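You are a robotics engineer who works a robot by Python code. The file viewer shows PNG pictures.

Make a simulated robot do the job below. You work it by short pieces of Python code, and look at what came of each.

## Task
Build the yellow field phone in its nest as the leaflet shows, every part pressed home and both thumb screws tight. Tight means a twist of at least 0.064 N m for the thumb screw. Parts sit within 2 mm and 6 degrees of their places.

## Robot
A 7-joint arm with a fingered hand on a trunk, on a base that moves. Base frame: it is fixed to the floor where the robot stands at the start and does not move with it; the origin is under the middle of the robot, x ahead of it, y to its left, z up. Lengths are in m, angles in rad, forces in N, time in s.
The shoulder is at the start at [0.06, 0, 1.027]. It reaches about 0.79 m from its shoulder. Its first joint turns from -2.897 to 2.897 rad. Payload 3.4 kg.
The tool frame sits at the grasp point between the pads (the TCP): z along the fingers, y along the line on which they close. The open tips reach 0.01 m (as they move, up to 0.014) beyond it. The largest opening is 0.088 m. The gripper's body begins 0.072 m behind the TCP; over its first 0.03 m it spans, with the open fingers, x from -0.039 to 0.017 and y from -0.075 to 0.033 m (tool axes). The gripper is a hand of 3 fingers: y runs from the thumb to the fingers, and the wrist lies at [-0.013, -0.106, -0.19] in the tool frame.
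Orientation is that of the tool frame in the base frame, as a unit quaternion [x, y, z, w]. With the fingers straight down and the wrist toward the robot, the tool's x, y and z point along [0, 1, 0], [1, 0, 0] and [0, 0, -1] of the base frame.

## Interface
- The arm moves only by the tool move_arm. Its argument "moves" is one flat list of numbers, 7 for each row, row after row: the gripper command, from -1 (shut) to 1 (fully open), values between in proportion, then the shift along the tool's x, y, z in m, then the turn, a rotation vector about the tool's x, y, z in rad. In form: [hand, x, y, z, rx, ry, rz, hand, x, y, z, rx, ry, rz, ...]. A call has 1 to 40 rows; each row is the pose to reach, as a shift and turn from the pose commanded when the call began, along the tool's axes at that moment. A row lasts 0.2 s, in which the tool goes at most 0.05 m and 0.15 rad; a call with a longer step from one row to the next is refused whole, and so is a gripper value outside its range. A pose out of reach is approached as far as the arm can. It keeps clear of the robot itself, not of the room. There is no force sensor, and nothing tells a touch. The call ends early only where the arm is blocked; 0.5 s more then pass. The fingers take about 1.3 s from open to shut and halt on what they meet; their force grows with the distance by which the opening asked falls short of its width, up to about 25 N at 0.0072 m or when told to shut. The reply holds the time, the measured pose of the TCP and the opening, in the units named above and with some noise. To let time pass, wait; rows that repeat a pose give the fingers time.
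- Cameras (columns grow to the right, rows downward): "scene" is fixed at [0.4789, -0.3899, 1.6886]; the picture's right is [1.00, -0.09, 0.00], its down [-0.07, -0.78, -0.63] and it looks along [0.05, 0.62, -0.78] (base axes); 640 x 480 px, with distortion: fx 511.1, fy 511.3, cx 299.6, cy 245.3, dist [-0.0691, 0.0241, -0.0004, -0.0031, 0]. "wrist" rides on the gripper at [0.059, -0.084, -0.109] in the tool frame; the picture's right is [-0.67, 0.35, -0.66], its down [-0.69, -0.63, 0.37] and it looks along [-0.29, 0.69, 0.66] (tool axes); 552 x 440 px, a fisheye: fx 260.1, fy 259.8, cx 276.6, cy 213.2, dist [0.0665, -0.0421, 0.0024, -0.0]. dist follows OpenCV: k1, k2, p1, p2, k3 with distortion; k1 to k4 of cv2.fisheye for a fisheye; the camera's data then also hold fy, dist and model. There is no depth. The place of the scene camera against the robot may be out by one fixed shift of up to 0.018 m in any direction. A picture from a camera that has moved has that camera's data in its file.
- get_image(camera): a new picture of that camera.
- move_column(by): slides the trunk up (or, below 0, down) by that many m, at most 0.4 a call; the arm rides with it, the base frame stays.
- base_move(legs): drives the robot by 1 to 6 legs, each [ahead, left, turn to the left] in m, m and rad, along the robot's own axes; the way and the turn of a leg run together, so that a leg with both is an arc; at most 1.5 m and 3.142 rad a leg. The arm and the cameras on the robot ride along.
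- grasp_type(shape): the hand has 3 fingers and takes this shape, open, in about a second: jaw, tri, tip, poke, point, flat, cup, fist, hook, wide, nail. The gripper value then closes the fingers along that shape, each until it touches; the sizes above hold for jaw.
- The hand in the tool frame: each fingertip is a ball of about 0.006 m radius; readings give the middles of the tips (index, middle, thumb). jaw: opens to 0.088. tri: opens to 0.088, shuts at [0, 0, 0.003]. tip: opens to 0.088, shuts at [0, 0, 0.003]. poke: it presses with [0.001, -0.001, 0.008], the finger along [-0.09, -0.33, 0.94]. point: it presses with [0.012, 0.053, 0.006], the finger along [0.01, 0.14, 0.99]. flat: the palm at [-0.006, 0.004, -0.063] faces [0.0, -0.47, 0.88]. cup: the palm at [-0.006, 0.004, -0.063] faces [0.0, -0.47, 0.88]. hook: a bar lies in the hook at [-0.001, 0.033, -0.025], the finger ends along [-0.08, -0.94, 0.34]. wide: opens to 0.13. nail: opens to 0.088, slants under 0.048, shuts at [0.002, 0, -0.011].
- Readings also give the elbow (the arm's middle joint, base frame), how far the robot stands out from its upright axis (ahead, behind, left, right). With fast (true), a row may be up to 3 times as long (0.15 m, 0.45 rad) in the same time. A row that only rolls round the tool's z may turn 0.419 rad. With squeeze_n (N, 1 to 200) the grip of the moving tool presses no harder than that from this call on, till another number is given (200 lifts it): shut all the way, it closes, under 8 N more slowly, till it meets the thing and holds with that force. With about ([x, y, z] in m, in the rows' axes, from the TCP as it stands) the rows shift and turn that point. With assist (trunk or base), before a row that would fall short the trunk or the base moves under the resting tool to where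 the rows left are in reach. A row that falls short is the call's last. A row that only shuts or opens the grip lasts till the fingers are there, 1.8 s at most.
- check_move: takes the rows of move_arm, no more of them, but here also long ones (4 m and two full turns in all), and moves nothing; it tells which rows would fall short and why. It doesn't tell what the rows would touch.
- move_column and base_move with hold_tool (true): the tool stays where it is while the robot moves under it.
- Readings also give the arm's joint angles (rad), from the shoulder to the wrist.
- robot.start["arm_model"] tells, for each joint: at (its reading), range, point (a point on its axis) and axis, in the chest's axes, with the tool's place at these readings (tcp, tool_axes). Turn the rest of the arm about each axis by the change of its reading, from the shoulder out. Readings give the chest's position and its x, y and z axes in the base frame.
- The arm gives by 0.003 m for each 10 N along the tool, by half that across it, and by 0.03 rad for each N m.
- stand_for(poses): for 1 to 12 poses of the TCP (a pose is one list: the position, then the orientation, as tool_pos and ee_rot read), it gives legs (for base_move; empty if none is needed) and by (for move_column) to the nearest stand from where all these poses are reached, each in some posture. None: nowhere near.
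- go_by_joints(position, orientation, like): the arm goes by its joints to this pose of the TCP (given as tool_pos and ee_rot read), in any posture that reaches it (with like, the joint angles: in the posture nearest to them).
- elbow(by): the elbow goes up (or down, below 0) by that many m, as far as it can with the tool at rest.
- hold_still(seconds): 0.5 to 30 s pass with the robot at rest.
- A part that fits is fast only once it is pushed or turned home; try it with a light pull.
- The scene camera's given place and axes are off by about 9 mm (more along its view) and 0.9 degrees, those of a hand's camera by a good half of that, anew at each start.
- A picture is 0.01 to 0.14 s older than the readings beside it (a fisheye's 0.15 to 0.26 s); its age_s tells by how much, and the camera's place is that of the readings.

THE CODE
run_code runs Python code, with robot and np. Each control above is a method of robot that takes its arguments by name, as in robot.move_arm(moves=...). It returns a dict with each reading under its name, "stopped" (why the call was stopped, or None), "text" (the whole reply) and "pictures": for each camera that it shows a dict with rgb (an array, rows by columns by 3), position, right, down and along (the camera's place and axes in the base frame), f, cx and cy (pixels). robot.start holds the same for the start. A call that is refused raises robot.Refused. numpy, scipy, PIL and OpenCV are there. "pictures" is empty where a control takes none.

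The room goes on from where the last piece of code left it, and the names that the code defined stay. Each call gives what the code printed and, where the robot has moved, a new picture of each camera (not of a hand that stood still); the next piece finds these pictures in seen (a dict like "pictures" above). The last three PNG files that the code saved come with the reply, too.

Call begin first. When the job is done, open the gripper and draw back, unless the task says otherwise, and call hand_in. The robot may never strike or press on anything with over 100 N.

Request:
begin()

```text
The code runs in /workdir/runs/start0.
time_s: 0.0
tool_pos: [0.376, -0.1807, 1.103]
ee_rot: [0.707, 0.707, 0.0, 0.001]
finger_gap: 0.0877
shape: jaw
fingertips: [[0.005, 0.0487, 0.0022], [-0.0089, 0.0503, 0.0028], [0.0003, -0.0504, 0.0012]]
joint angles: [0.552, -0.232, -0.161, 1.895, 0.44, 1.009, -0.866]
elbow: [0.0326, 0.0104, 1.2885]
trunk travel left (down, up): [-0.5, 0.09]
robot x, y, heading: [-0.001, -0.0011, -0.004]
stands out: [0.44, 0.245, 0.24, 0.245]
chest position: [-0.001, -0.001, 1.0264]
chest axes: [[1.0, 0.0, 0.0007], [0.0, 1.0, -0.0003], [-0.0007, 0.0003, 1.0]]
at 0 s; pictures: scene, wrist
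```

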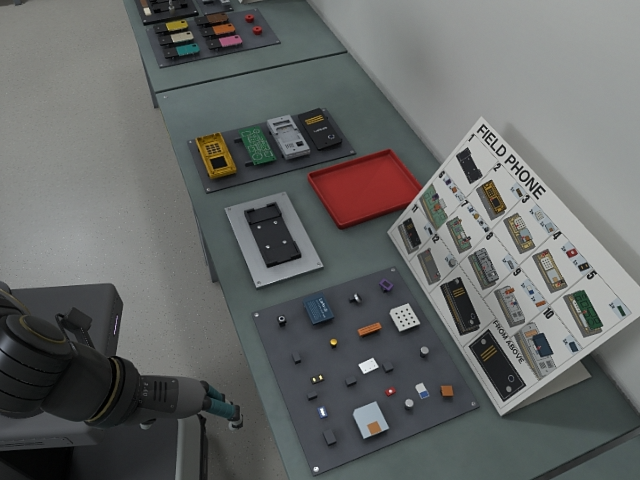

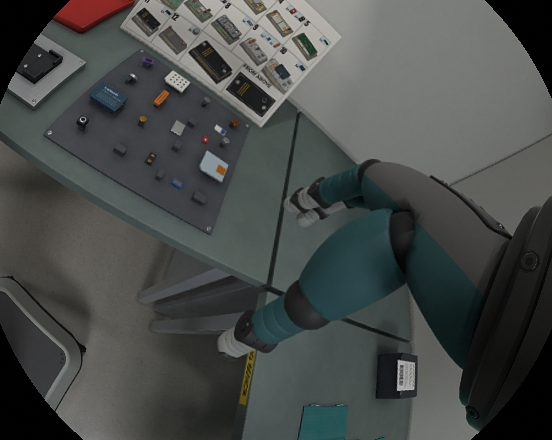

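```python
import numpy as np, cv2, time
from PIL import Image
for k,v in robot.start.items():
    if k!='pictures': print(k, v)
for c,p in robot.start['pictures'].items():
    print(c, {k:v for k,v in p.items() if k!='rgb'})
im=robot.start['pictures']['scene']['rgb']
def crop(im,x0,y0,x1,y1,s,name):
    c=im[y0:y1,x0:x1]
    c=cv2.resize(c,None,fx=s,fy=s,interpolation=cv2.INTER_CUBIC)
    Image.fromarray(c).save(name)
crop(im,380,110,640,420,4,'a.png')
crop(im,240,255,490,480,5,'b.png')
crop(im,180,90,430,300,5,'c.png')
```

```text
stopped None
text time_s: 0.0
tool_pos: [0.376, -0.1807, 1.103]
ee_rot: [0.707, 0.707, 0.0, 0.001]
finger_gap: 0.0877
shape: jaw
fingertips: [[0.005, 0.0487, 0.0022], [-0.0089, 0.0503, 0.0028], [0.0003, -0.0504, 0.0012]]
joint angles: [0.552, -0.232, -0.161, 1.895, 0.44, 1.009, -0.866]
elbow: [0.0326, 0.0104, 1.2885]
trunk travel left (down, up): [-0.5, 0.09]
robot x, y, heading: [-0.001, -0.0011, -0.004]
stands out: [0.44, 0.245, 0.24, 0.245]
chest position: [-0.001, -0.001, 1.0264]
chest axes: [[1.0, 0.0, 0.0007], [0.0, 1.0, -0.0003], [-0.0007, 0.0003, 1.0]]
time_s 0.0
tool_pos [0.376, -0.1807, 1.103]
ee_rot [0.707, 0.707, 0.0, 0.001]
finger_gap 0.0877
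shape jaw
fingertips [[0.005, 0.0487, 0.0022], [-0.0089, 0.0503, 0.0028], [0.0003, -0.0504, 0.0012]]
joint angles [0.552, -0.232, -0.161, 1.895, 0.44, 1.009, -0.866]
elbow [0.0326, 0.0104, 1.2885]
trunk travel left (down, up) [-0.5, 0.09]
robot x, y, heading [-0.001, -0.0011, -0.004]
stands out [0.44, 0.245, 0.24, 0.245]
chest position [-0.001, -0.001, 1.0264]
chest axes [[1.0, 0.0, 0.0007], [0.0, 1.0, -0.0003], [-0.0007, 0.0003, 1.0]]
arm_model {'at': [0.55135, -0.23213, -0.16074, 1.89543, 0.4407, 1.00897, -0.86499], 'range': [[-2.86234, 2.86234], [-1.46608, 2.05949], [-2.56563, 2.56563], [0.03491, 2.56563], [-2.86234, 2.86234], [-2.00713, 2.00713], [-3.00197, 3.00197]], 'point': [[0.0606, -0.0003, -0.1532], [0.0607, -0.0003, 0.0003], [0.0454, 0.009, 0.0764], [0.035, 0.009, 0.2615], [0.1121, -0.0581, 0.286], [0.2723, -0.1943, 0.2658], [0.3144, -0.1943, 0.2099]], 'axis': [[-0.0007, 0.0003, -1.0], [0.5238, 0.8518, -0.0001], [-0.1953, 0.1202, 0.9734], [0.6498, 0.7592, 0.0366], [0.7585, -0.6446, -0.0959], [0.6087, 0.6483, 0.4574], [0.601, -0.0003, -0.7993]], 'slides': [False, False, False, False, False, False, False], 'tcp': [0.378, -0.1816, 0.0759], 'tool_axes': [[0.0005, 1.0, 0.0], [1.0, -0.0005, -0.0011], [-0.0011, 0.0, -1.0]]}
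scene {'position': array([ 0.4789, -0.3899,  1.6886]), 'right': array([ 0.9962, -0.087 ,  0.    ]), 'down': array([-0.0679, -0.7768, -0.6261]), 'along': array([ 0.0545,  0.6237, -0.7798]), 'f': 511.1, 'cx': 299.6, 'cy': 245.3, 'fy': 511.3, 'dist': array([-0.0691,  0.0241, -0.0004, -0.0031,  0.    ]), 'model': 'radial', 'age_s': 0.032}
wrist {'position': array([ 0.2918, -0.1215,  1.2121]), 'right': array([ 0.3477, -0.6694,  0.6565]), 'down': array([-0.6294, -0.6855, -0.3657]), 'along': array([ 0.6949, -0.286 , -0.6598]), 'f': 260.1, 'cx': 276.6, 'cy': 213.2, 'fy': 259.8, 'dist': array([ 0.0665, -0.0421,  0.0024, -0.    ]), 'model': 'fisheye', 'age_s': 0.162}
at 0 s; pictures: a.png, b.png, c.png
```

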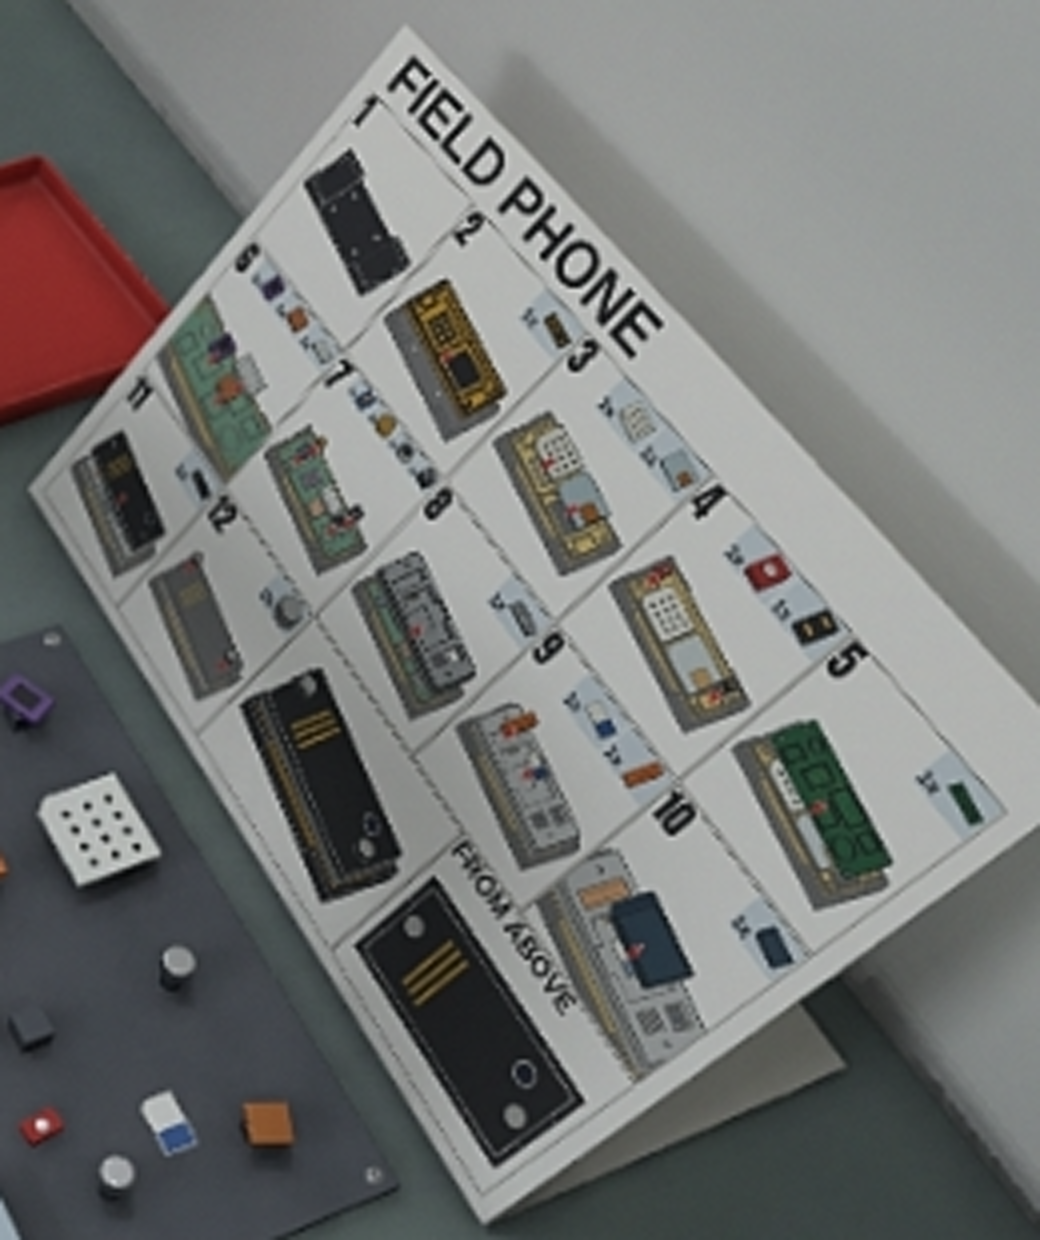

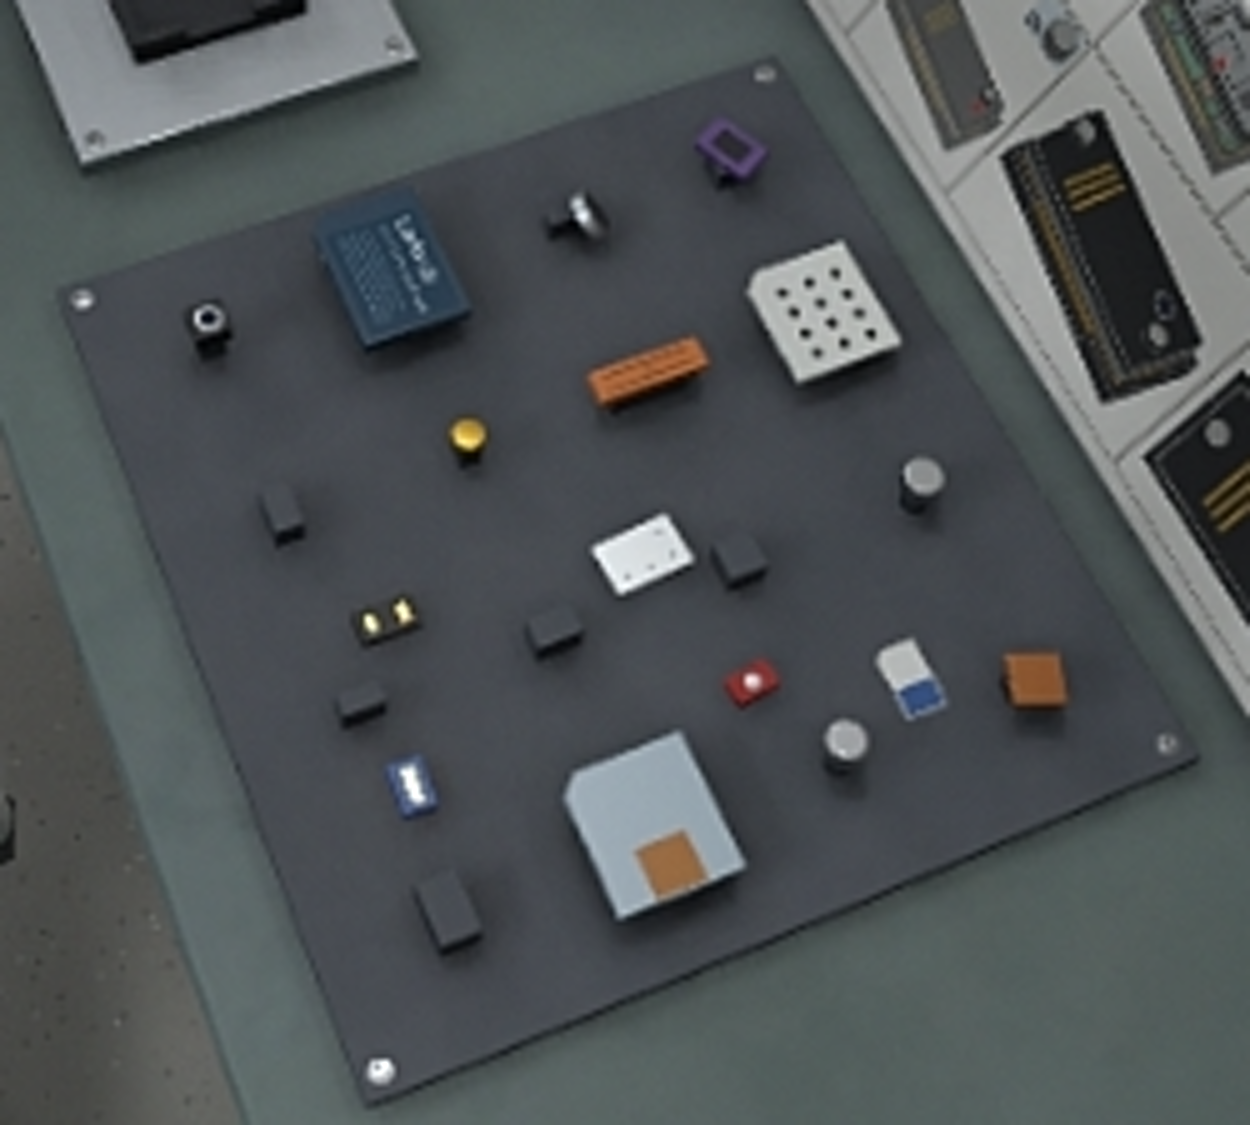

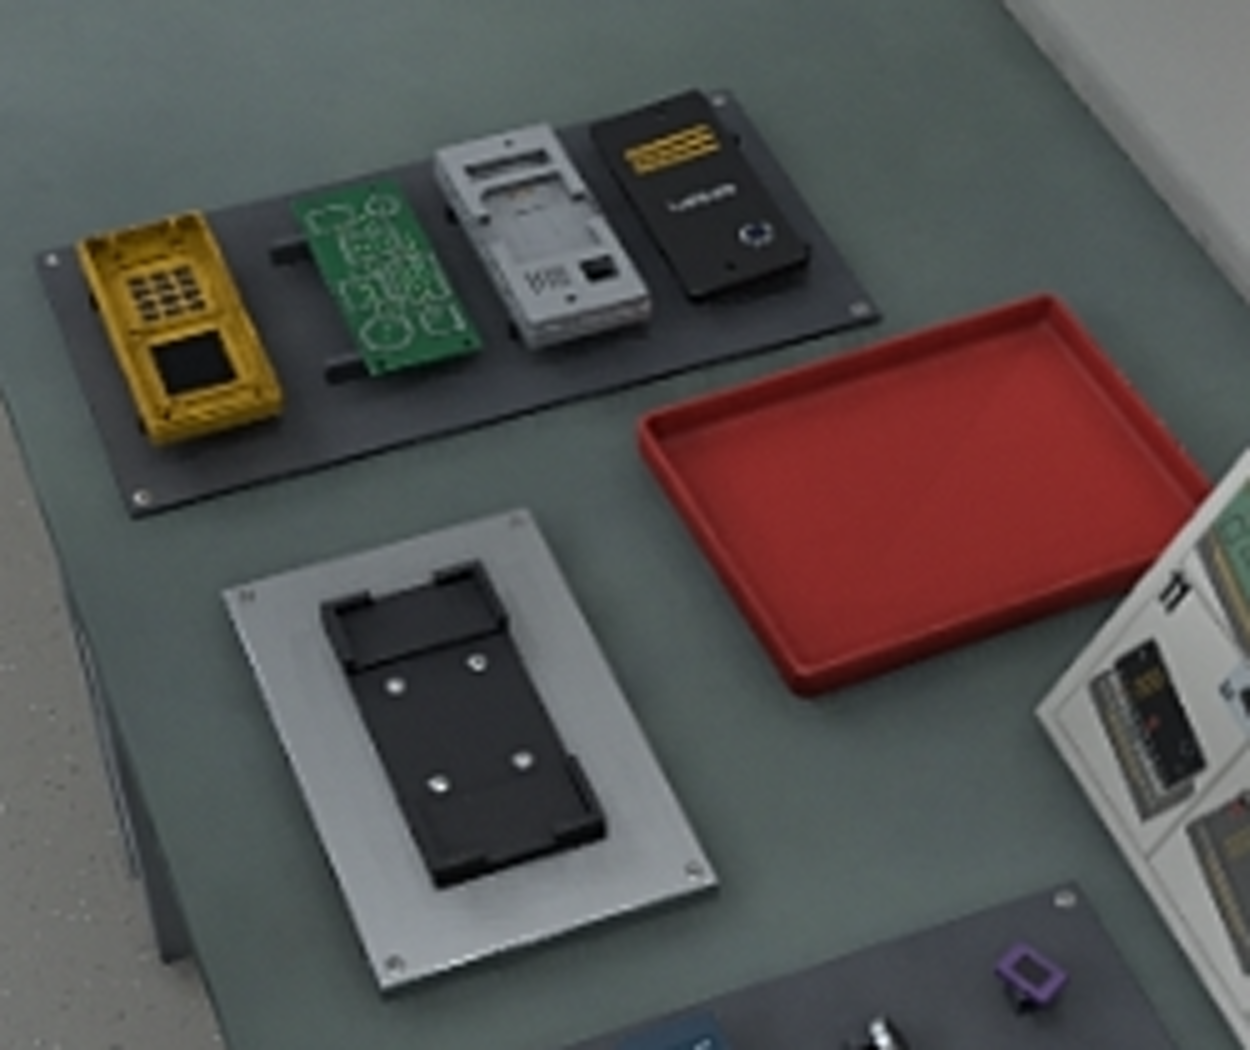

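```python
lib = r'''
import numpy as np, cv2, time, pickle, os
from PIL import Image, ImageDraw
from scipy.spatial.transform import Rotation as Rot
from scipy.optimize import least_squares
np.set_printoptions(precision=4, suppress=True, linewidth=160)
def camR(p): return np.stack([p['right'],p['down'],p['along']],1)
def unproj_c(p,uv):
    uv=np.asarray(uv,float).reshape(-1,2)
    K=np.array([[p['f'],0,p['cx']],[0,p['fy'],p['cy']],[0,0,1]])
    if p['model']=='fisheye':
        x=(uv[:,0]-p['cx'])/p['f']; y=(uv[:,1]-p['cy'])/p['fy']
        rd=np.hypot(x,y); th=rd.copy(); k=p['dist']
        for i in range(12):
            t2=th*th
            f=th*(1+k[0]*t2+k[1]*t2**2+k[2]*t2**3+k[3]*t2**4)-rd
            df=1+3*k[0]*t2+5*k[1]*t2**2+7*k[2]*t2**3+9*k[3]*t2**4
            th=th-f/df
        s=np.sin(th)/np.maximum(rd,1e-12)
        d=np.stack([x*s,y*s,np.cos(th)],1)
    else:
        n=cv2.undistortPoints(uv.reshape(-1,1,2),K,np.asarray(p['dist'],float)).reshape(-1,2)
        d=np.c_[n,np.ones(len(n))]; d/=np.linalg.norm(d,axis=1)[:,None]
    return d
def rays(p,uv): return unproj_c(p,uv)@camR(p).T
def proj_c(p,c):
    if p['model']=='fisheye':
        r=np.hypot(c[:,0],c[:,1]); th=np.arctan2(r,c[:,2]); k=p['dist']; t2=th*th
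        rd=th*(1+k[0]*t2+k[1]*t2**2+k[2]*t2**3+k[3]*t2**4)
        s=rd/np.maximum(r,1e-12)
        return np.stack([p['cx']+p['f']*c[:,0]*s,p['cy']+p['fy']*c[:,1]*s],1)
    x=c[:,0]/c[:,2]; y=c[:,1]/c[:,2]; k=p['dist']; r2=x*x+y*y
    g=1+k[0]*r2+k[1]*r2**2+k[4]*r2**3
    xd=x*g+2*k[2]*x*y+k[3]*(r2+2*x*x); yd=y*g+k[2]*(r2+2*y*y)+2*k[3]*x*y
    return np.stack([p['cx']+p['f']*xd,p['cy']+p['fy']*yd],1)
def proj(p,X):
    X=np.asarray(X,float).reshape(-1,3)
    return proj_c(p,(X-p['position'])@camR(p))
def onz(p,uv,z):
    d=rays(p,uv); t=(z-p['position'][2])/d[:,2]
    return p['position']+d*t[:,None]
def tri(obs):
    A=np.zeros((3,3)); b=np.zeros(3)
    for p,uv in obs:
        d=rays(p,uv)[0]; M=np.eye(3)-np.outer(d,d); A+=M; b+=M@p['position']
    X=np.linalg.solve(A,b)
    return X,[float(np.linalg.norm(proj(p,X)[0]-np.array(uv))) for p,uv in obs]
def crop(im,x0,y0,x1,y1,s,name=None):
    c=im[y0:y1,x0:x1]
    c=cv2.resize(c,None,fx=s,fy=s,interpolation=cv2.INTER_CUBIC)
    if name: Image.fromarray(c).save(name)
    return c
def save(im,name): Image.fromarray(np.clip(im,0,255).astype(np.uint8)).save(name)
'''
open('lib1.py','w').write(lib); exec(lib)
S0=robot.start['pictures']['scene']; W0=robot.start['pictures']['wrist']
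for s,w in [((316,469),(210,229)),((256.4,314.7),(50,132)),((393,270),(141,51))]:
    print(tri([(S0,s),(W0,w)]))
import inspect
print([a for a in dir(robot) if not a.startswith('_')])
for n in ['move_arm','get_image','go_by_joints','check_move','stand_for','base_move']:
    try: print(n, inspect.signature(getattr(robot,n)))
    except Exception as e: print(n,e)
```

```text
(array([ 0.5209, -0.1798,  0.8704]), [2.9327663594793374, 2.716073250722654])
(array([0.4423, 0.104 , 0.8632]), [3.5448784070840937, 4.141826257002558])
(array([0.7191, 0.1885, 0.857 ]), [2.822847399714335, 2.378876752543745])
['Refused', 'start']
move_arm (**given)
get_image (**given)
go_by_joints (**given)
check_move (**given)
stand_for (**given)
base_move (**given)
at 0 s; pictures: none, as the robot has not moved
```

```python
def ortho(p,c,ex,ey,w,h,res,interp=cv2.INTER_CUBIC):
    # image: right = ex, down = ey, centre c
    nx=int(round(w/res)); ny=int(round(h/res))
    u=(np.arange(nx)-(nx-1)/2)*res; v=(np.arange(ny)-(ny-1)/2)*res
    U,V=np.meshgrid(u,v)
    X=np.asarray(c)+U.reshape(-1,1)*np.asarray(ex)+V.reshape(-1,1)*np.asarray(ey)
    uv=proj(p,X).astype(np.float32)
    return cv2.remap(p['rgb'],uv[:,0].reshape(ny,nx),uv[:,1].reshape(ny,nx),interp)
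for n,uv in dict(matFL=(256.4,314.7),matFR=(316,469),matBL=(393,270),matBR=(473.5,403.5),nest=(272,235),nFL=(229.5,209),nFR=(259,283),nBR=(318.7,264),nBL=(283.5,194.5),shell=(216,156),pcb=(257,146),frame=(288,137),cover=(320,129),leafL=(387,232),leafR=(501,415),edge1=(290,478),edge2=(157,95),wall1=(347,52),wall2=(640,410)).items():
    print(n,onz(S0,uv,0.863)[0])
print(tri([(S0,(501,415)),(W0,(262,127))]))
print(tri([(S0,(387,232)),(W0,(121,28))]))
o=ortho(S0,[0.55,0.2,0.863],[0,-1,0],[-1,0,0],1.1,0.8,0.001); save(o,'a.png')
```

```text
matFL [0.4417 0.1117 0.863 ]
matFR [ 0.5237 -0.1742  0.863 ]
matBL [0.7174 0.191  0.863 ]
matBR [ 0.7987 -0.0948  0.863 ]
nest [0.4811 0.3032 0.863 ]
nFL [0.3921 0.3857 0.863 ]
nFR [0.4493 0.1831 0.863 ]
nBR [0.5707 0.219  0.863 ]
nBL [0.5133 0.4197 0.863 ]
shell [0.3596 0.5636 0.863 ]
pcb [0.4596 0.5916 0.863 ]
frame [0.5381 0.6193 0.863 ]
cover [0.6216 0.644  0.863 ]
leafL [0.7246 0.2903 0.863 ]
leafR [ 0.8393 -0.119   0.863 ]
edge1 [ 0.4826 -0.1839  0.863 ]
edge2 [0.1936 0.8308 0.863 ]
wall1 [0.745  1.0031 0.863 ]
wall2 [ 1.082  -0.1368  0.863 ]
(array([ 0.8364, -0.1247,  0.8646]), [3.1520745023152936, 2.0685693933937523])
(array([0.7268, 0.2831, 0.8583]), [4.172068697644579, 3.391740336003813])
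at 0 s; pictures: a.png
```

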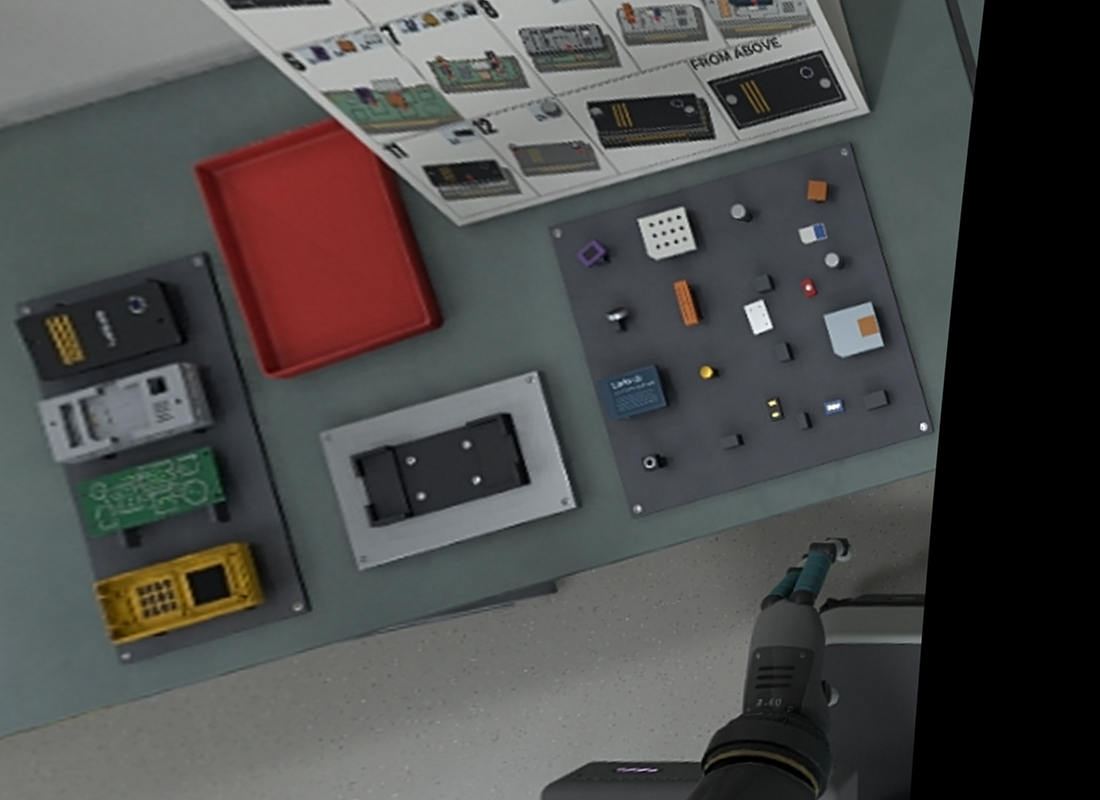

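```python
t=time.time()
rs=[robot.get_image(camera='wrist') for i in range(8)]
print(time.time()-t)
print(rs[0]['text']); print(rs[0].keys())
for r in rs:
    p=r['pictures']['wrist']
    print(r.get('tool_pos'),r.get('ee_rot'),r.get('robot x, y, heading'),p['position'],p['along'],p['age_s'])
ims=np.array([r['pictures']['wrist']['rgb'] for r in rs],float)
print(ims.std(0)[100:200,100:200].mean(), ims.mean((1,2,3)))
t=time.time()
for i in range(4):
    r=robot.hold_still(seconds=0.5); print(r['time_s'],r['tool_pos'],r['ee_rot'],r['joint angles'],r['chest position'],r['finger_gap'])
print(time.time()-t)
a=crop(ims.mean(0).astype(np.uint8),40,0,340,230,2); b=crop(ims[0].astype(np.uint8),40,0,340,230,2)
save(np.hstack([a,b]),'a.png')
```

```text
9.277448415756226
taken
dict_keys(['stopped', 'text', 'taken', 'pictures'])
None None None [ 0.2918 -0.1215  1.2121] [ 0.6949 -0.286  -0.6598] 0.162
None None None [ 0.2918 -0.1215  1.2121] [ 0.6949 -0.286  -0.6598] 0.162
None None None [ 0.2918 -0.1215  1.2121] [ 0.6949 -0.286  -0.6598] 0.162
None None None [ 0.2918 -0.1215  1.2121] [ 0.6949 -0.286  -0.6598] 0.162
None None None [ 0.2918 -0.1215  1.2121] [ 0.6949 -0.286  -0.6598] 0.162
None None None [ 0.2918 -0.1215  1.2121] [ 0.6949 -0.286  -0.6598] 0.162
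None None None [ 0.2918 -0.1215  1.2121] [ 0.6949 -0.286  -0.6598] 0.162
None None None [ 0.2918 -0.1215  1.2121] [ 0.6949 -0.286  -0.6598] 0.162
2.5838454182952155 [78.355  78.3078 76.7525 74.4154 71.6073 80.3587 73.5764 77.7013]
0.5 [0.3763, -0.1804, 1.1029] [0.707, 0.707, 0.0, 0.002] [0.552, -0.232, -0.161, 1.895, 0.44, 1.007, -0.864] [-0.001, -0.001, 1.0264] 0.0877
1.0 [0.3763, -0.1804, 1.1029] [0.707, 0.707, 0.0, 0.002] [0.552, -0.232, -0.161, 1.895, 0.442, 1.007, -0.864] [-0.001, -0.001, 1.0264] 0.0877
1.5 [0.3763, -0.1804, 1.1029] [0.707, 0.707, 0.0, 0.002] [0.552, -0.232, -0.161, 1.895, 0.44, 1.007, -0.864] [-0.001, -0.001, 1.0264] 0.0877
2.0 [0.3763, -0.1804, 1.1029] [0.707, 0.707, 0.0, 0.002] [0.552, -0.232, -0.161, 1.895, 0.44, 1.007, -0.864] [-0.001, -0.001, 1.0264] 0.0877
1.848297357559204
at 2 s; pictures: scene, wrist, a.png
```

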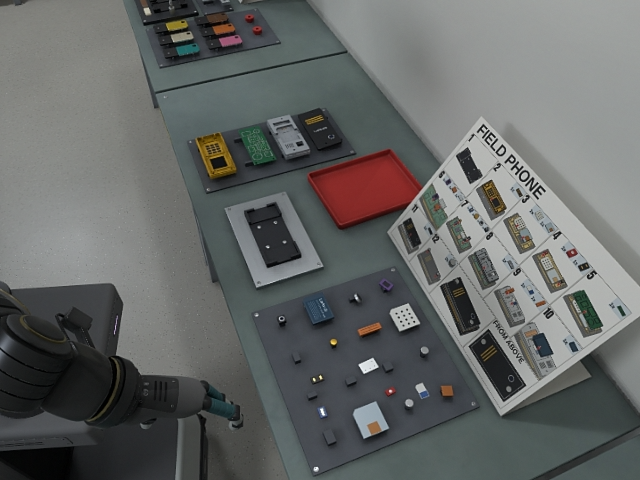

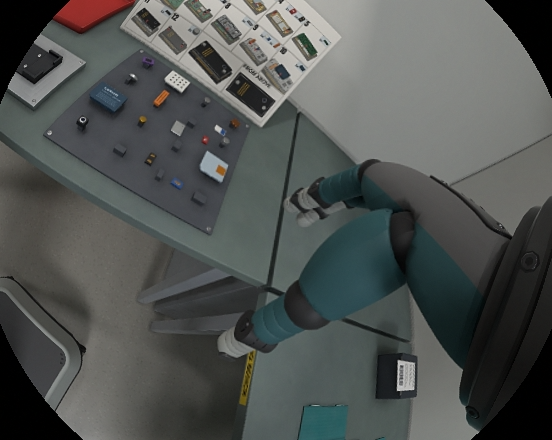

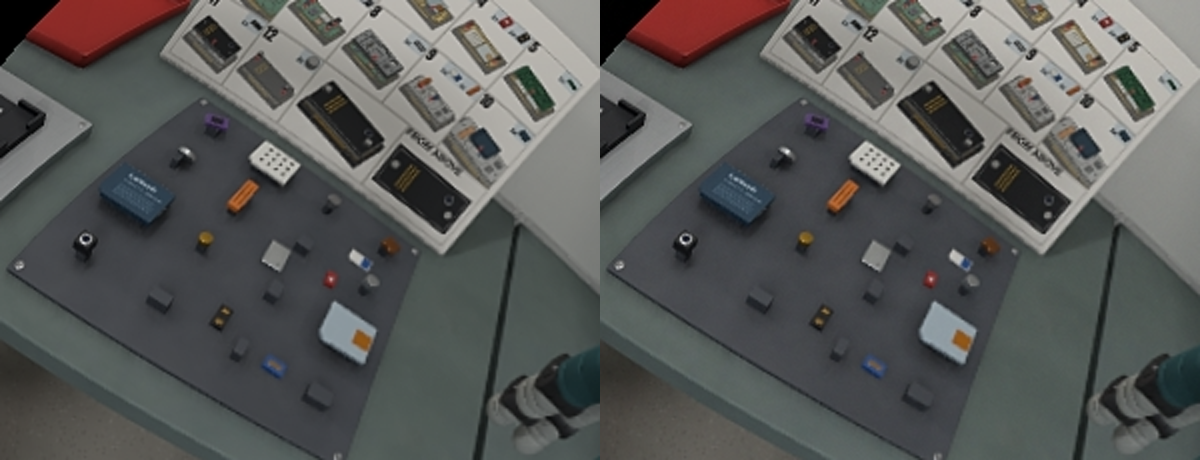

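```python
lib2 = r'''
TH0=np.radians(15.7)
RT=Rot.from_rotvec([0,0,TH0]).as_matrix()   # table frame -> base frame
def toT(p):
    q=dict(p)
    for k in ['position','right','down','along']: q[k]=RT.T@np.asarray(p[k],float)
    return q
def Rz(a): return Rot.from_rotvec([0,0,np.radians(a)]).as_matrix()
def Rx(a): return Rot.from_rotvec([np.radians(a),0,0]).as_matrix()
def Ry(a): return Rot.from_rotvec([0,np.radians(a),0]).as_matrix()
RD=np.array([[0,1,0],[1,0,0],[0,0,-1.]])
def down(yaw=0): return Rz(yaw)@RD
class St: pass
try: G
except NameError:
    G=St(); G.grip=1.0; G.last=None; G.shots=[]
def upd(r):
    if 'tool_pos' in r:
        G.last=r
        G.P=RT.T@np.array(r['tool_pos']); G.R=RT.T@Rot.from_quat(r['ee_rot']).as_matrix()
        G.gap=r['finger_gap']; G.q=np.array(r['joint angles'])
    if r.get('stopped'): print('STOPPED:',r['stopped'])
    return r
def sync():
    G.Pc=G.P.copy(); G.Rc=G.R.copy()
def rows_for(wps,step=0.04,rstep=0.12,P0=None,R0=None,g0=None):
    P0=G.Pc if P0 is None else P0; R0=G.Rc if R0 is None else R0
    rows=[]; Pa,Ra=P0,R0; poses=[]; g=G.grip if g0 is None else g0
    for w in wps:
        P=np.asarray(w[0],float) if w[0] is not None else Pa; R=w[1] if len(w)>1 and w[1] is not None else Ra
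        if len(w)>2 and w[2] is not None: g=w[2]
        rv=Rot.from_matrix(Ra.T@R).as_rotvec()
        n=max(1,int(np.ceil(np.linalg.norm(P-Pa)/step-1e-6)),int(np.ceil(np.linalg.norm(rv)/rstep-1e-6)))
        for i in range(1,n+1):
            poses.append((Pa+(P-Pa)*i/n,Ra@Rot.from_rotvec(rv*i/n).as_matrix(),g))
        Pa,Ra=P,R
    return poses
def flat(poses,P0,R0):
    m=[]
    for P,R,g in poses:
        m+= [float(g)]+[float(x) for x in R0.T@(P-P0)]+[float(x) for x in Rot.from_matrix(R0.T@R).as_rotvec()]
    return m
def run(poses,**kw):
    r=None
    while poses:
        n=min(40,len(poses))
        while n>1 and np.linalg.norm(Rot.from_matrix(G.Rc.T@poses[n-1][1]).as_rotvec())>2.6: n-=1
        ch=poses[:n]; poses=poses[n:]
        r=upd(robot.move_arm(moves=flat(ch,G.Pc,G.Rc),**kw))
        G.Pc,G.Rc,G.grip=ch[-1][0].copy(),ch[-1][1].copy(),ch[-1][2]
        if r.get('stopped'):
            print(r['text']); sync(); raise RuntimeError('stopped')
    return r
def path(wps,step=0.04,rstep=0.12,**kw): return run(rows_for(wps,step,rstep),**kw)
def go(P=None,R=None,g=None,step=0.04,rstep=0.12,**kw): return path([(P,R,g)],step,rstep,**kw)
def chk(wps):
    poses=rows_for(wps,0.3,0.5)
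    return robot.check_move(moves=flat(poses,G.Pc,G.Rc))['text']
def err():
    return (G.P-G.Pc)*1000, np.degrees(Rot.from_matrix(G.R@G.Rc.T).as_rotvec())
def st(s=''):
    e=err(); print(s,'P',G.P,'err mm',e[0].round(1),'deg',e[1].round(2),'gap',G.gap,'q',G.q.round(2))
'''
open('lib2.py','w').write(lib2); exec(lib2)
r=upd(robot.base_move(legs=[[0,0,0.274],[0.10,0.05,0]])); print(r['text']); sync()
r=upd(robot.move_column(by=0.04)); print(r['text']); sync()
r=go(G.Pc+[0,0.05,0],down(0)); print(r['text']); print(r['pictures'].keys()); st()
```

```text
time_s: 4.6
tool_pos: [0.4938, 0.0039, 1.102]
ee_rot: [0.602, 0.798, 0.0, 0.001]
finger_gap: 0.0878
shape: jaw
fingertips: [[0.005, 0.0487, 0.0022], [-0.0089, 0.0503, 0.0028], [0.0003, -0.0504, 0.0012]]
joint angles: [0.552, -0.232, -0.161, 1.895, 0.442, 1.009, -0.866]
elbow: [0.112, 0.0911, 1.288]
trunk travel left (down, up): [-0.5, 0.09]
robot x, y, heading: [0.0808, 0.0743, 0.277]
stands out: [0.44, 0.274, 0.267, 0.281]
chest position: [0.0805, 0.0752, 1.0266]
chest axes: [[0.9618, 0.2737, 0.0007], [-0.2737, 0.9618, -0.0003], [-0.0008, 0.0001, 1.0]]
time_s: 5.8
tool_pos: [0.4934, 0.0039, 1.1418]
ee_rot: [0.602, 0.798, 0.0, 0.001]
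finger_gap: 0.0878
shape: jaw
fingertips: [[0.005, 0.0487, 0.0022], [-0.0089, 0.0503, 0.0028], [0.0003, -0.0504, 0.0012]]
joint angles: [0.55, -0.232, -0.161, 1.894, 0.44, 1.009, -0.864]
elbow: [0.1112, 0.0912, 1.3272]
trunk travel left (down, up): [-0.54, 0.05]
robot x, y, heading: [0.0807, 0.0742, 0.277]
stands out: [0.441, 0.274, 0.267, 0.281]
chest position: [0.0805, 0.0752, 1.0659]
chest axes: [[0.9618, 0.2737, 0.0007], [-0.2737, 0.9618, -0.0003], [-0.0007, 0.0001, 1.0]]
time_s: 7.4
tool_pos: [0.4814, 0.0516, 1.1437]
ee_rot: [0.602, 0.798, 0.001, 0.001]
finger_gap: 0.0878
shape: jaw
fingertips: [[0.005, 0.0487, 0.0022], [-0.0089, 0.0503, 0.0028], [0.0003, -0.0504, 0.0012]]
joint angles: [0.52, -0.346, -0.059, 1.993, 0.387, 0.969, -0.716]
elbow: [0.0839, 0.1041, 1.3235]
joints allow a turn about the tool's z of: [1.92, -1.745]
trunk travel left (down, up): [-0.54, 0.05]
robot x, y, heading: [0.0808, 0.0742, 0.277]
stands out: [0.441, 0.274, 0.267, 0.281]
chest position: [0.0805, 0.0752, 1.0659]
chest axes: [[0.9618, 0.2737, 0.0007], [-0.2737, 0.9618, -0.0004], [-0.0008, 0.0002, 1.0]]
dict_keys([])
 P [ 0.4774 -0.0806  1.1437] err mm [ 1.4 -0.8  1.9] deg [-0.02 -0.16  0.24] gap 0.0878 q [ 0.52 -0.35 -0.06  1.99  0.39  0.97 -0.72]
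at 7 s; pictures: scene, wrist
```

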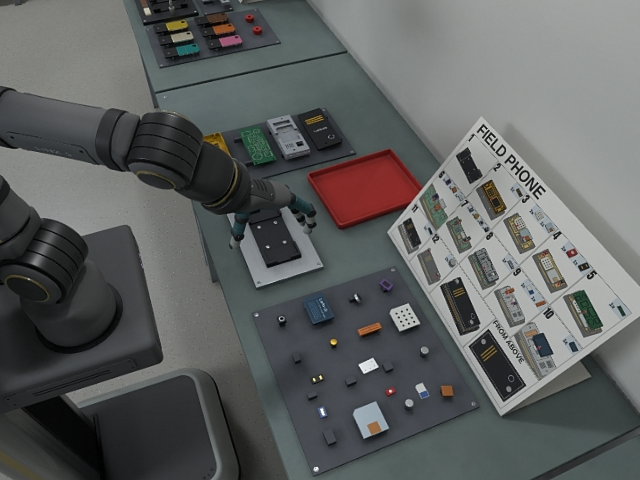

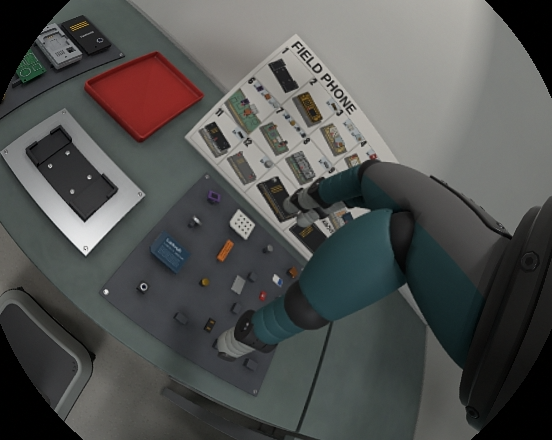

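```python
S=toT(S0); Wa=toT(W0); Wb=toT(seen['wrist'])
print(tri([(S,(482,117)),(Wb,(297,34))]))
print(tri([(S,(387,232)),(Wb,(185,138)),(Wa,(121,28))]))
print(tri([(S,(501,415)),(Wa,(262,127))]))
print(tri([(Wb,(106,291)),(Wa,(50,132))]),tri([(Wb,(255,391)),(Wa,(210,229))]),tri([(Wb,(206,177)),(Wa,(141,51))]))
# nominal camera in the tool frame
print(G.R.T@(Wb['position']-G.P)); print(G.R.T@camR(Wb))
R0=Rot.from_quat(robot.start['ee_rot']).as_matrix()
print(R0.T@(W0['position']-robot.start['tool_pos'])); print(R0.T@camR(W0))
print(seen['wrist'].keys())
```

```text
(array([0.9238, 0.0715, 1.1253]), [2.9954064481012663, 2.5921979986913444])
(array([0.77  , 0.07  , 0.8631]), [5.334384310994211, 2.144637585597168, 2.7524044090926814])
(array([ 0.7715, -0.3464,  0.8646]), [3.15207450231517, 2.0685693933937386])
(array([ 0.4551, -0.0235,  0.8563]), [0.1919713626464245, 0.16043431382540907]) (array([ 0.4574, -0.3213,  0.8558]), [0.19957444497776006, 0.23053059892231953]) (array([ 0.7353, -0.0207,  0.8598]), [0.12212155413826296, 0.07117820610582047])
[ 0.0601 -0.084  -0.1098]
[[-0.6703 -0.6845 -0.2868]
 [ 0.3484 -0.6314  0.6928]
 [-0.6554  0.3645  0.6616]]
[ 0.059  -0.084  -0.1093]
[[-0.6703 -0.685  -0.2851]
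 [ 0.3486 -0.6299  0.694 ]
 [-0.6551  0.3658  0.6612]]
dict_keys(['position', 'right', 'down', 'along', 'f', 'cx', 'cy', 'fy', 'dist', 'model', 'age_s', 'rgb'])
at 7 s; pictures: none, as the robot has not moved
```

```python
lib3 = r'''
CT0=np.array([0.0593,-0.084,-0.1094]); CR0=Rot.from_matrix(np.array([[-0.6703,-0.6848,-0.2858],[0.3485,-0.6306,0.6935],[-0.6552,0.3652,0.6614]])).as_matrix()
def basepos():
    b=G.last['robot x, y, heading']; p=RT.T@np.array([b[0],b[1],0]); return p[0],p[1],b[2]-TH0
def base_to(u,v,h=0.0,**kw):
    x,y,a=basepos(); d=Rz(-np.degrees(a))@np.array([u-x,v-y,0])
    legs=[[float(d[0]),float(d[1]),0]]
    if abs(h-a)>0.02: legs.append([0,0,float(h-a)])
    r=upd(robot.base_move(legs=legs,**kw)); sync(); print('base',np.round(basepos(),3)); return r
def shot(tag='',n=1,cam='wrist'):
    ps=[robot.get_image(camera=cam)['pictures'][cam] for i in range(n)]
    p=toT(ps[-1])
    if n>1:
        a=np.array([q['rgb'] for q in ps],np.float32); p['rgb']=np.clip(a.mean(0)+0.5,0,255).astype(np.uint8)
    p.update(tag=tag,P=G.P.copy(),R=G.R.copy(),Pc=G.Pc.copy(),Rc=G.Rc.copy(),q=G.q.copy(),gap=G.gap,tips=np.array(G.last['fingertips']),id=len(G.shots))
    G.shots.append(p); return p
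def align(a,b):
    a=a/np.linalg.norm(a); b=b/np.linalg.norm(b); c=np.cross(a,b); s=np.linalg.norm(c)
    return Rot.from_rotvec(c/max(s,1e-12)*np.arctan2(s,a@b)).as_matrix()
def lookpose(X,dw,dist,dt=(0.15,0.75,0.64),R0=None):
    R0=down(0) if R0 is None else R0
    dw=np.array(dw,float); dw/=np.linalg.norm(dw)
    R=align(R0@np.array(dt,float),dw)@R0
    return np.array(X)-dw*dist-R@CT0,R
'''
open('lib3.py','w').write(lib3); exec(lib3)
go(g=-1)
base_to(0.13,-0.12)
upd(robot.move_column(by=0.03)); sync()
LS=np.array([0.505,0,0.863]); LN=np.array([-0.863,0,0.505]); L0=np.array([0.771,0,0.862])
def leaf(v,s): return L0+LS*s+np.array([0,v,0])
for v in (0.03,-0.14,-0.30):
    for s in (0.23,0.13):
        P,R=lookpose(leaf(v,s),-LN,0.165); print(v,s,P,(P-L0)@LN, chk([(P,R)])[:200])
P,R=lookpose(leaf(-0.14,0.17),-LN,0.23); go(P,R); st()
p=shot('leaf')
o=ortho(p,leaf(-0.138,0.152),[0,-1,0],-LS,0.46,0.34,0.0004); save(o,'a.png')
```

```text
base [ 0.131 -0.119 -0.   ]
0.03 0.23 [ 0.8371 -0.0485  1.0553] 0.040538333806581645 every row is in reach
fingertips at the last pose, as now bent (base frame): [[0.816, 0.184, 1.051], [0.82, 0.169, 1.053], [0.82, 0.178, 1.055]]
0.03 0.13 [ 0.7866 -0.0485  0.969 ] 0.04053833380658162 every row is in reach
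fingertips at the last pose, as now bent (base frame): [[0.767, 0.17, 0.965], [0.771, 0.155, 0.967], [0.772, 0.164, 0.968]]
-0.14 0.23 [ 0.8371 -0.2185  1.0553] 0.040538333806581645 every row is in reach
fingertips at the last pose, as now bent (base frame): [[0.862, 0.02, 1.052], [0.866, 0.006, 1.053], [0.866, 0.014, 1.055]]
-0.14 0.13 [ 0.7866 -0.2185  0.969 ] 0.04053833380658162 every row is in reach
fingertips at the last pose, as now bent (base frame): [[0.813, 0.006, 0.966], [0.817, -0.008, 0.967], [0.818, 0.0, 0.969]]
-0.3 0.23 [ 0.8371 -0.3785  1.0553] 0.040538333806581645 every row is in reach
fingertips at the last pose, as now bent (base frame): [[0.905, -0.134, 1.052], [0.909, -0.149, 1.053], [0.909, -0.14, 1.055]]
-0.3 0.13 [ 0.7866 -0.3785  0.969 ] 0.04053833380658162 every row is in reach
fingertips at the last pose, as now bent (base frame): [[0.856, -0.148, 0.966], [0.86, -0.162, 0.967], [0.861, -0.154, 0.969]]
 P [ 0.7497 -0.2186  1.0353] err mm [-1.  -0.1 -1. ] deg [-0.08  0.62  0.18] gap 0.0 q [ 0.18  0.44 -0.02  1.61  0.01  0.27 -0.09]
at 16 s; pictures: scene, wrist, a.png
```

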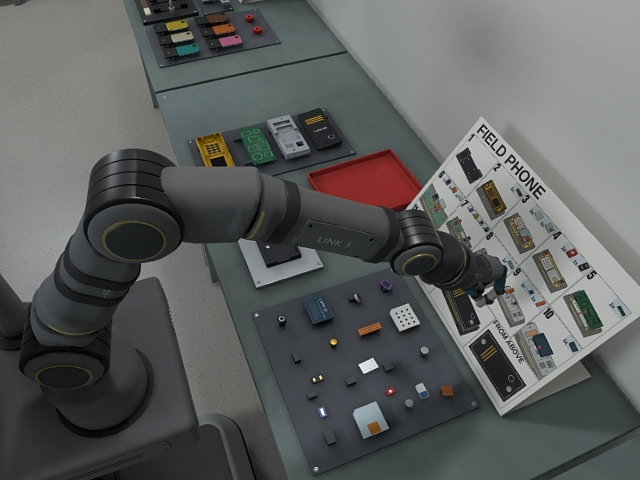

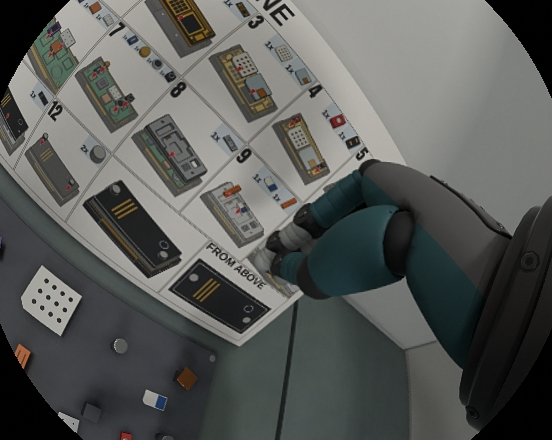

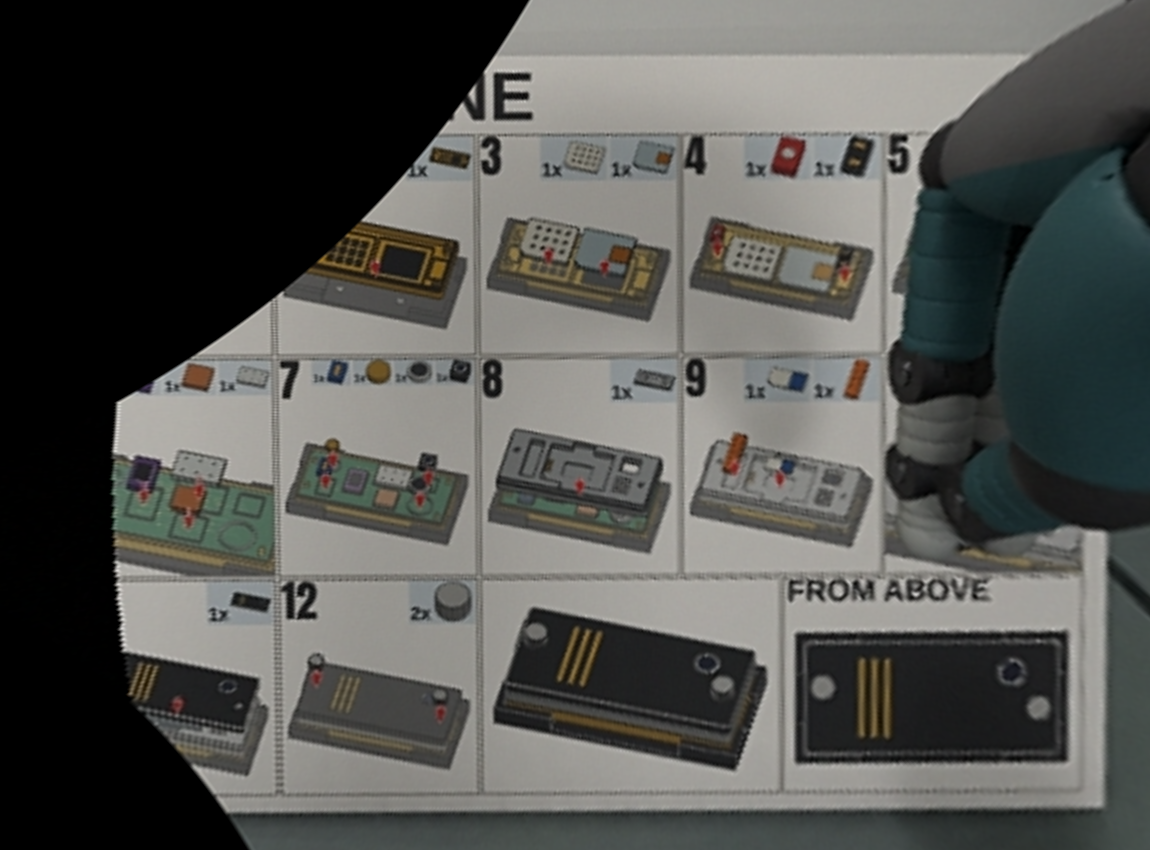

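```python
def stack(ims,warp=cv2.MOTION_HOMOGRAPHY):
    ref=cv2.GaussianBlur(cv2.cvtColor(ims[0],cv2.COLOR_RGB2GRAY).astype(np.float32),(0,0),2)
    acc=[ims[0].astype(np.float32)]
    for im in ims[1:]:
        g=cv2.GaussianBlur(cv2.cvtColor(im,cv2.COLOR_RGB2GRAY).astype(np.float32),(0,0),2)
        M=np.eye(2,3,dtype=np.float32)
        try:
            cc,M=cv2.findTransformECC(ref,g,M,cv2.MOTION_AFFINE,(3,60,1e-5),None,1)
        except Exception as e: continue
        acc.append(cv2.warpAffine(im.astype(np.float32),M,im.shape[1::-1],flags=cv2.INTER_LINEAR+cv2.WARP_INVERSE_MAP,borderMode=cv2.BORDER_REPLICATE))
    return np.mean(acc,0)
def sharp(a,s,k=1.2): return a+k*(a-cv2.GaussianBlur(a,(0,0),s))
cols=[0.022,-0.059,-0.140,-0.221,-0.302]; rowsS=[0.224,0.135,0.048]
PAN={}
rng=np.random.default_rng(0)
def scan(ci,ri,n=6):
    L=[]
    for k in range(n):
        j=rng.uniform(-0.006,0.006,2)
        P,R=lookpose(leaf(cols[ci]+j[0],rowsS[ri]+j[1]),-LN,0.155,dt=(0.1,0.76,0.64))
        go(P,R); L.append(shot('leaf'))
    PAN[(ci,ri)]=L
def panel(ci,ri,L=None,res=0.00014):
    L=PAN[(ci,ri)] if L is None else L
    a=stack([ortho(p,leaf(cols[ci],rowsS[ri]+0.001),[0,-1,0],-LS,0.084,0.088,res) for p in L])
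    return np.clip(sharp(a,0.0006/res,1.3)*1.35,0,255)
t=time.time()
for ci,ri in [(2,0),(1,0),(0,0),(0,1),(1,1),(2,1)]:
    scan(ci,ri)
print(time.time()-t)
save(np.hstack([panel(0,0),panel(1,0)]),'a.png')
save(np.hstack([panel(2,0),panel(0,1)]),'b.png')
save(np.hstack([panel(1,1),panel(2,1)]),'c.png')
```

```text
76.74639534950256
at 44 s; pictures: scene, wrist, a.png, b.png, c.png
```

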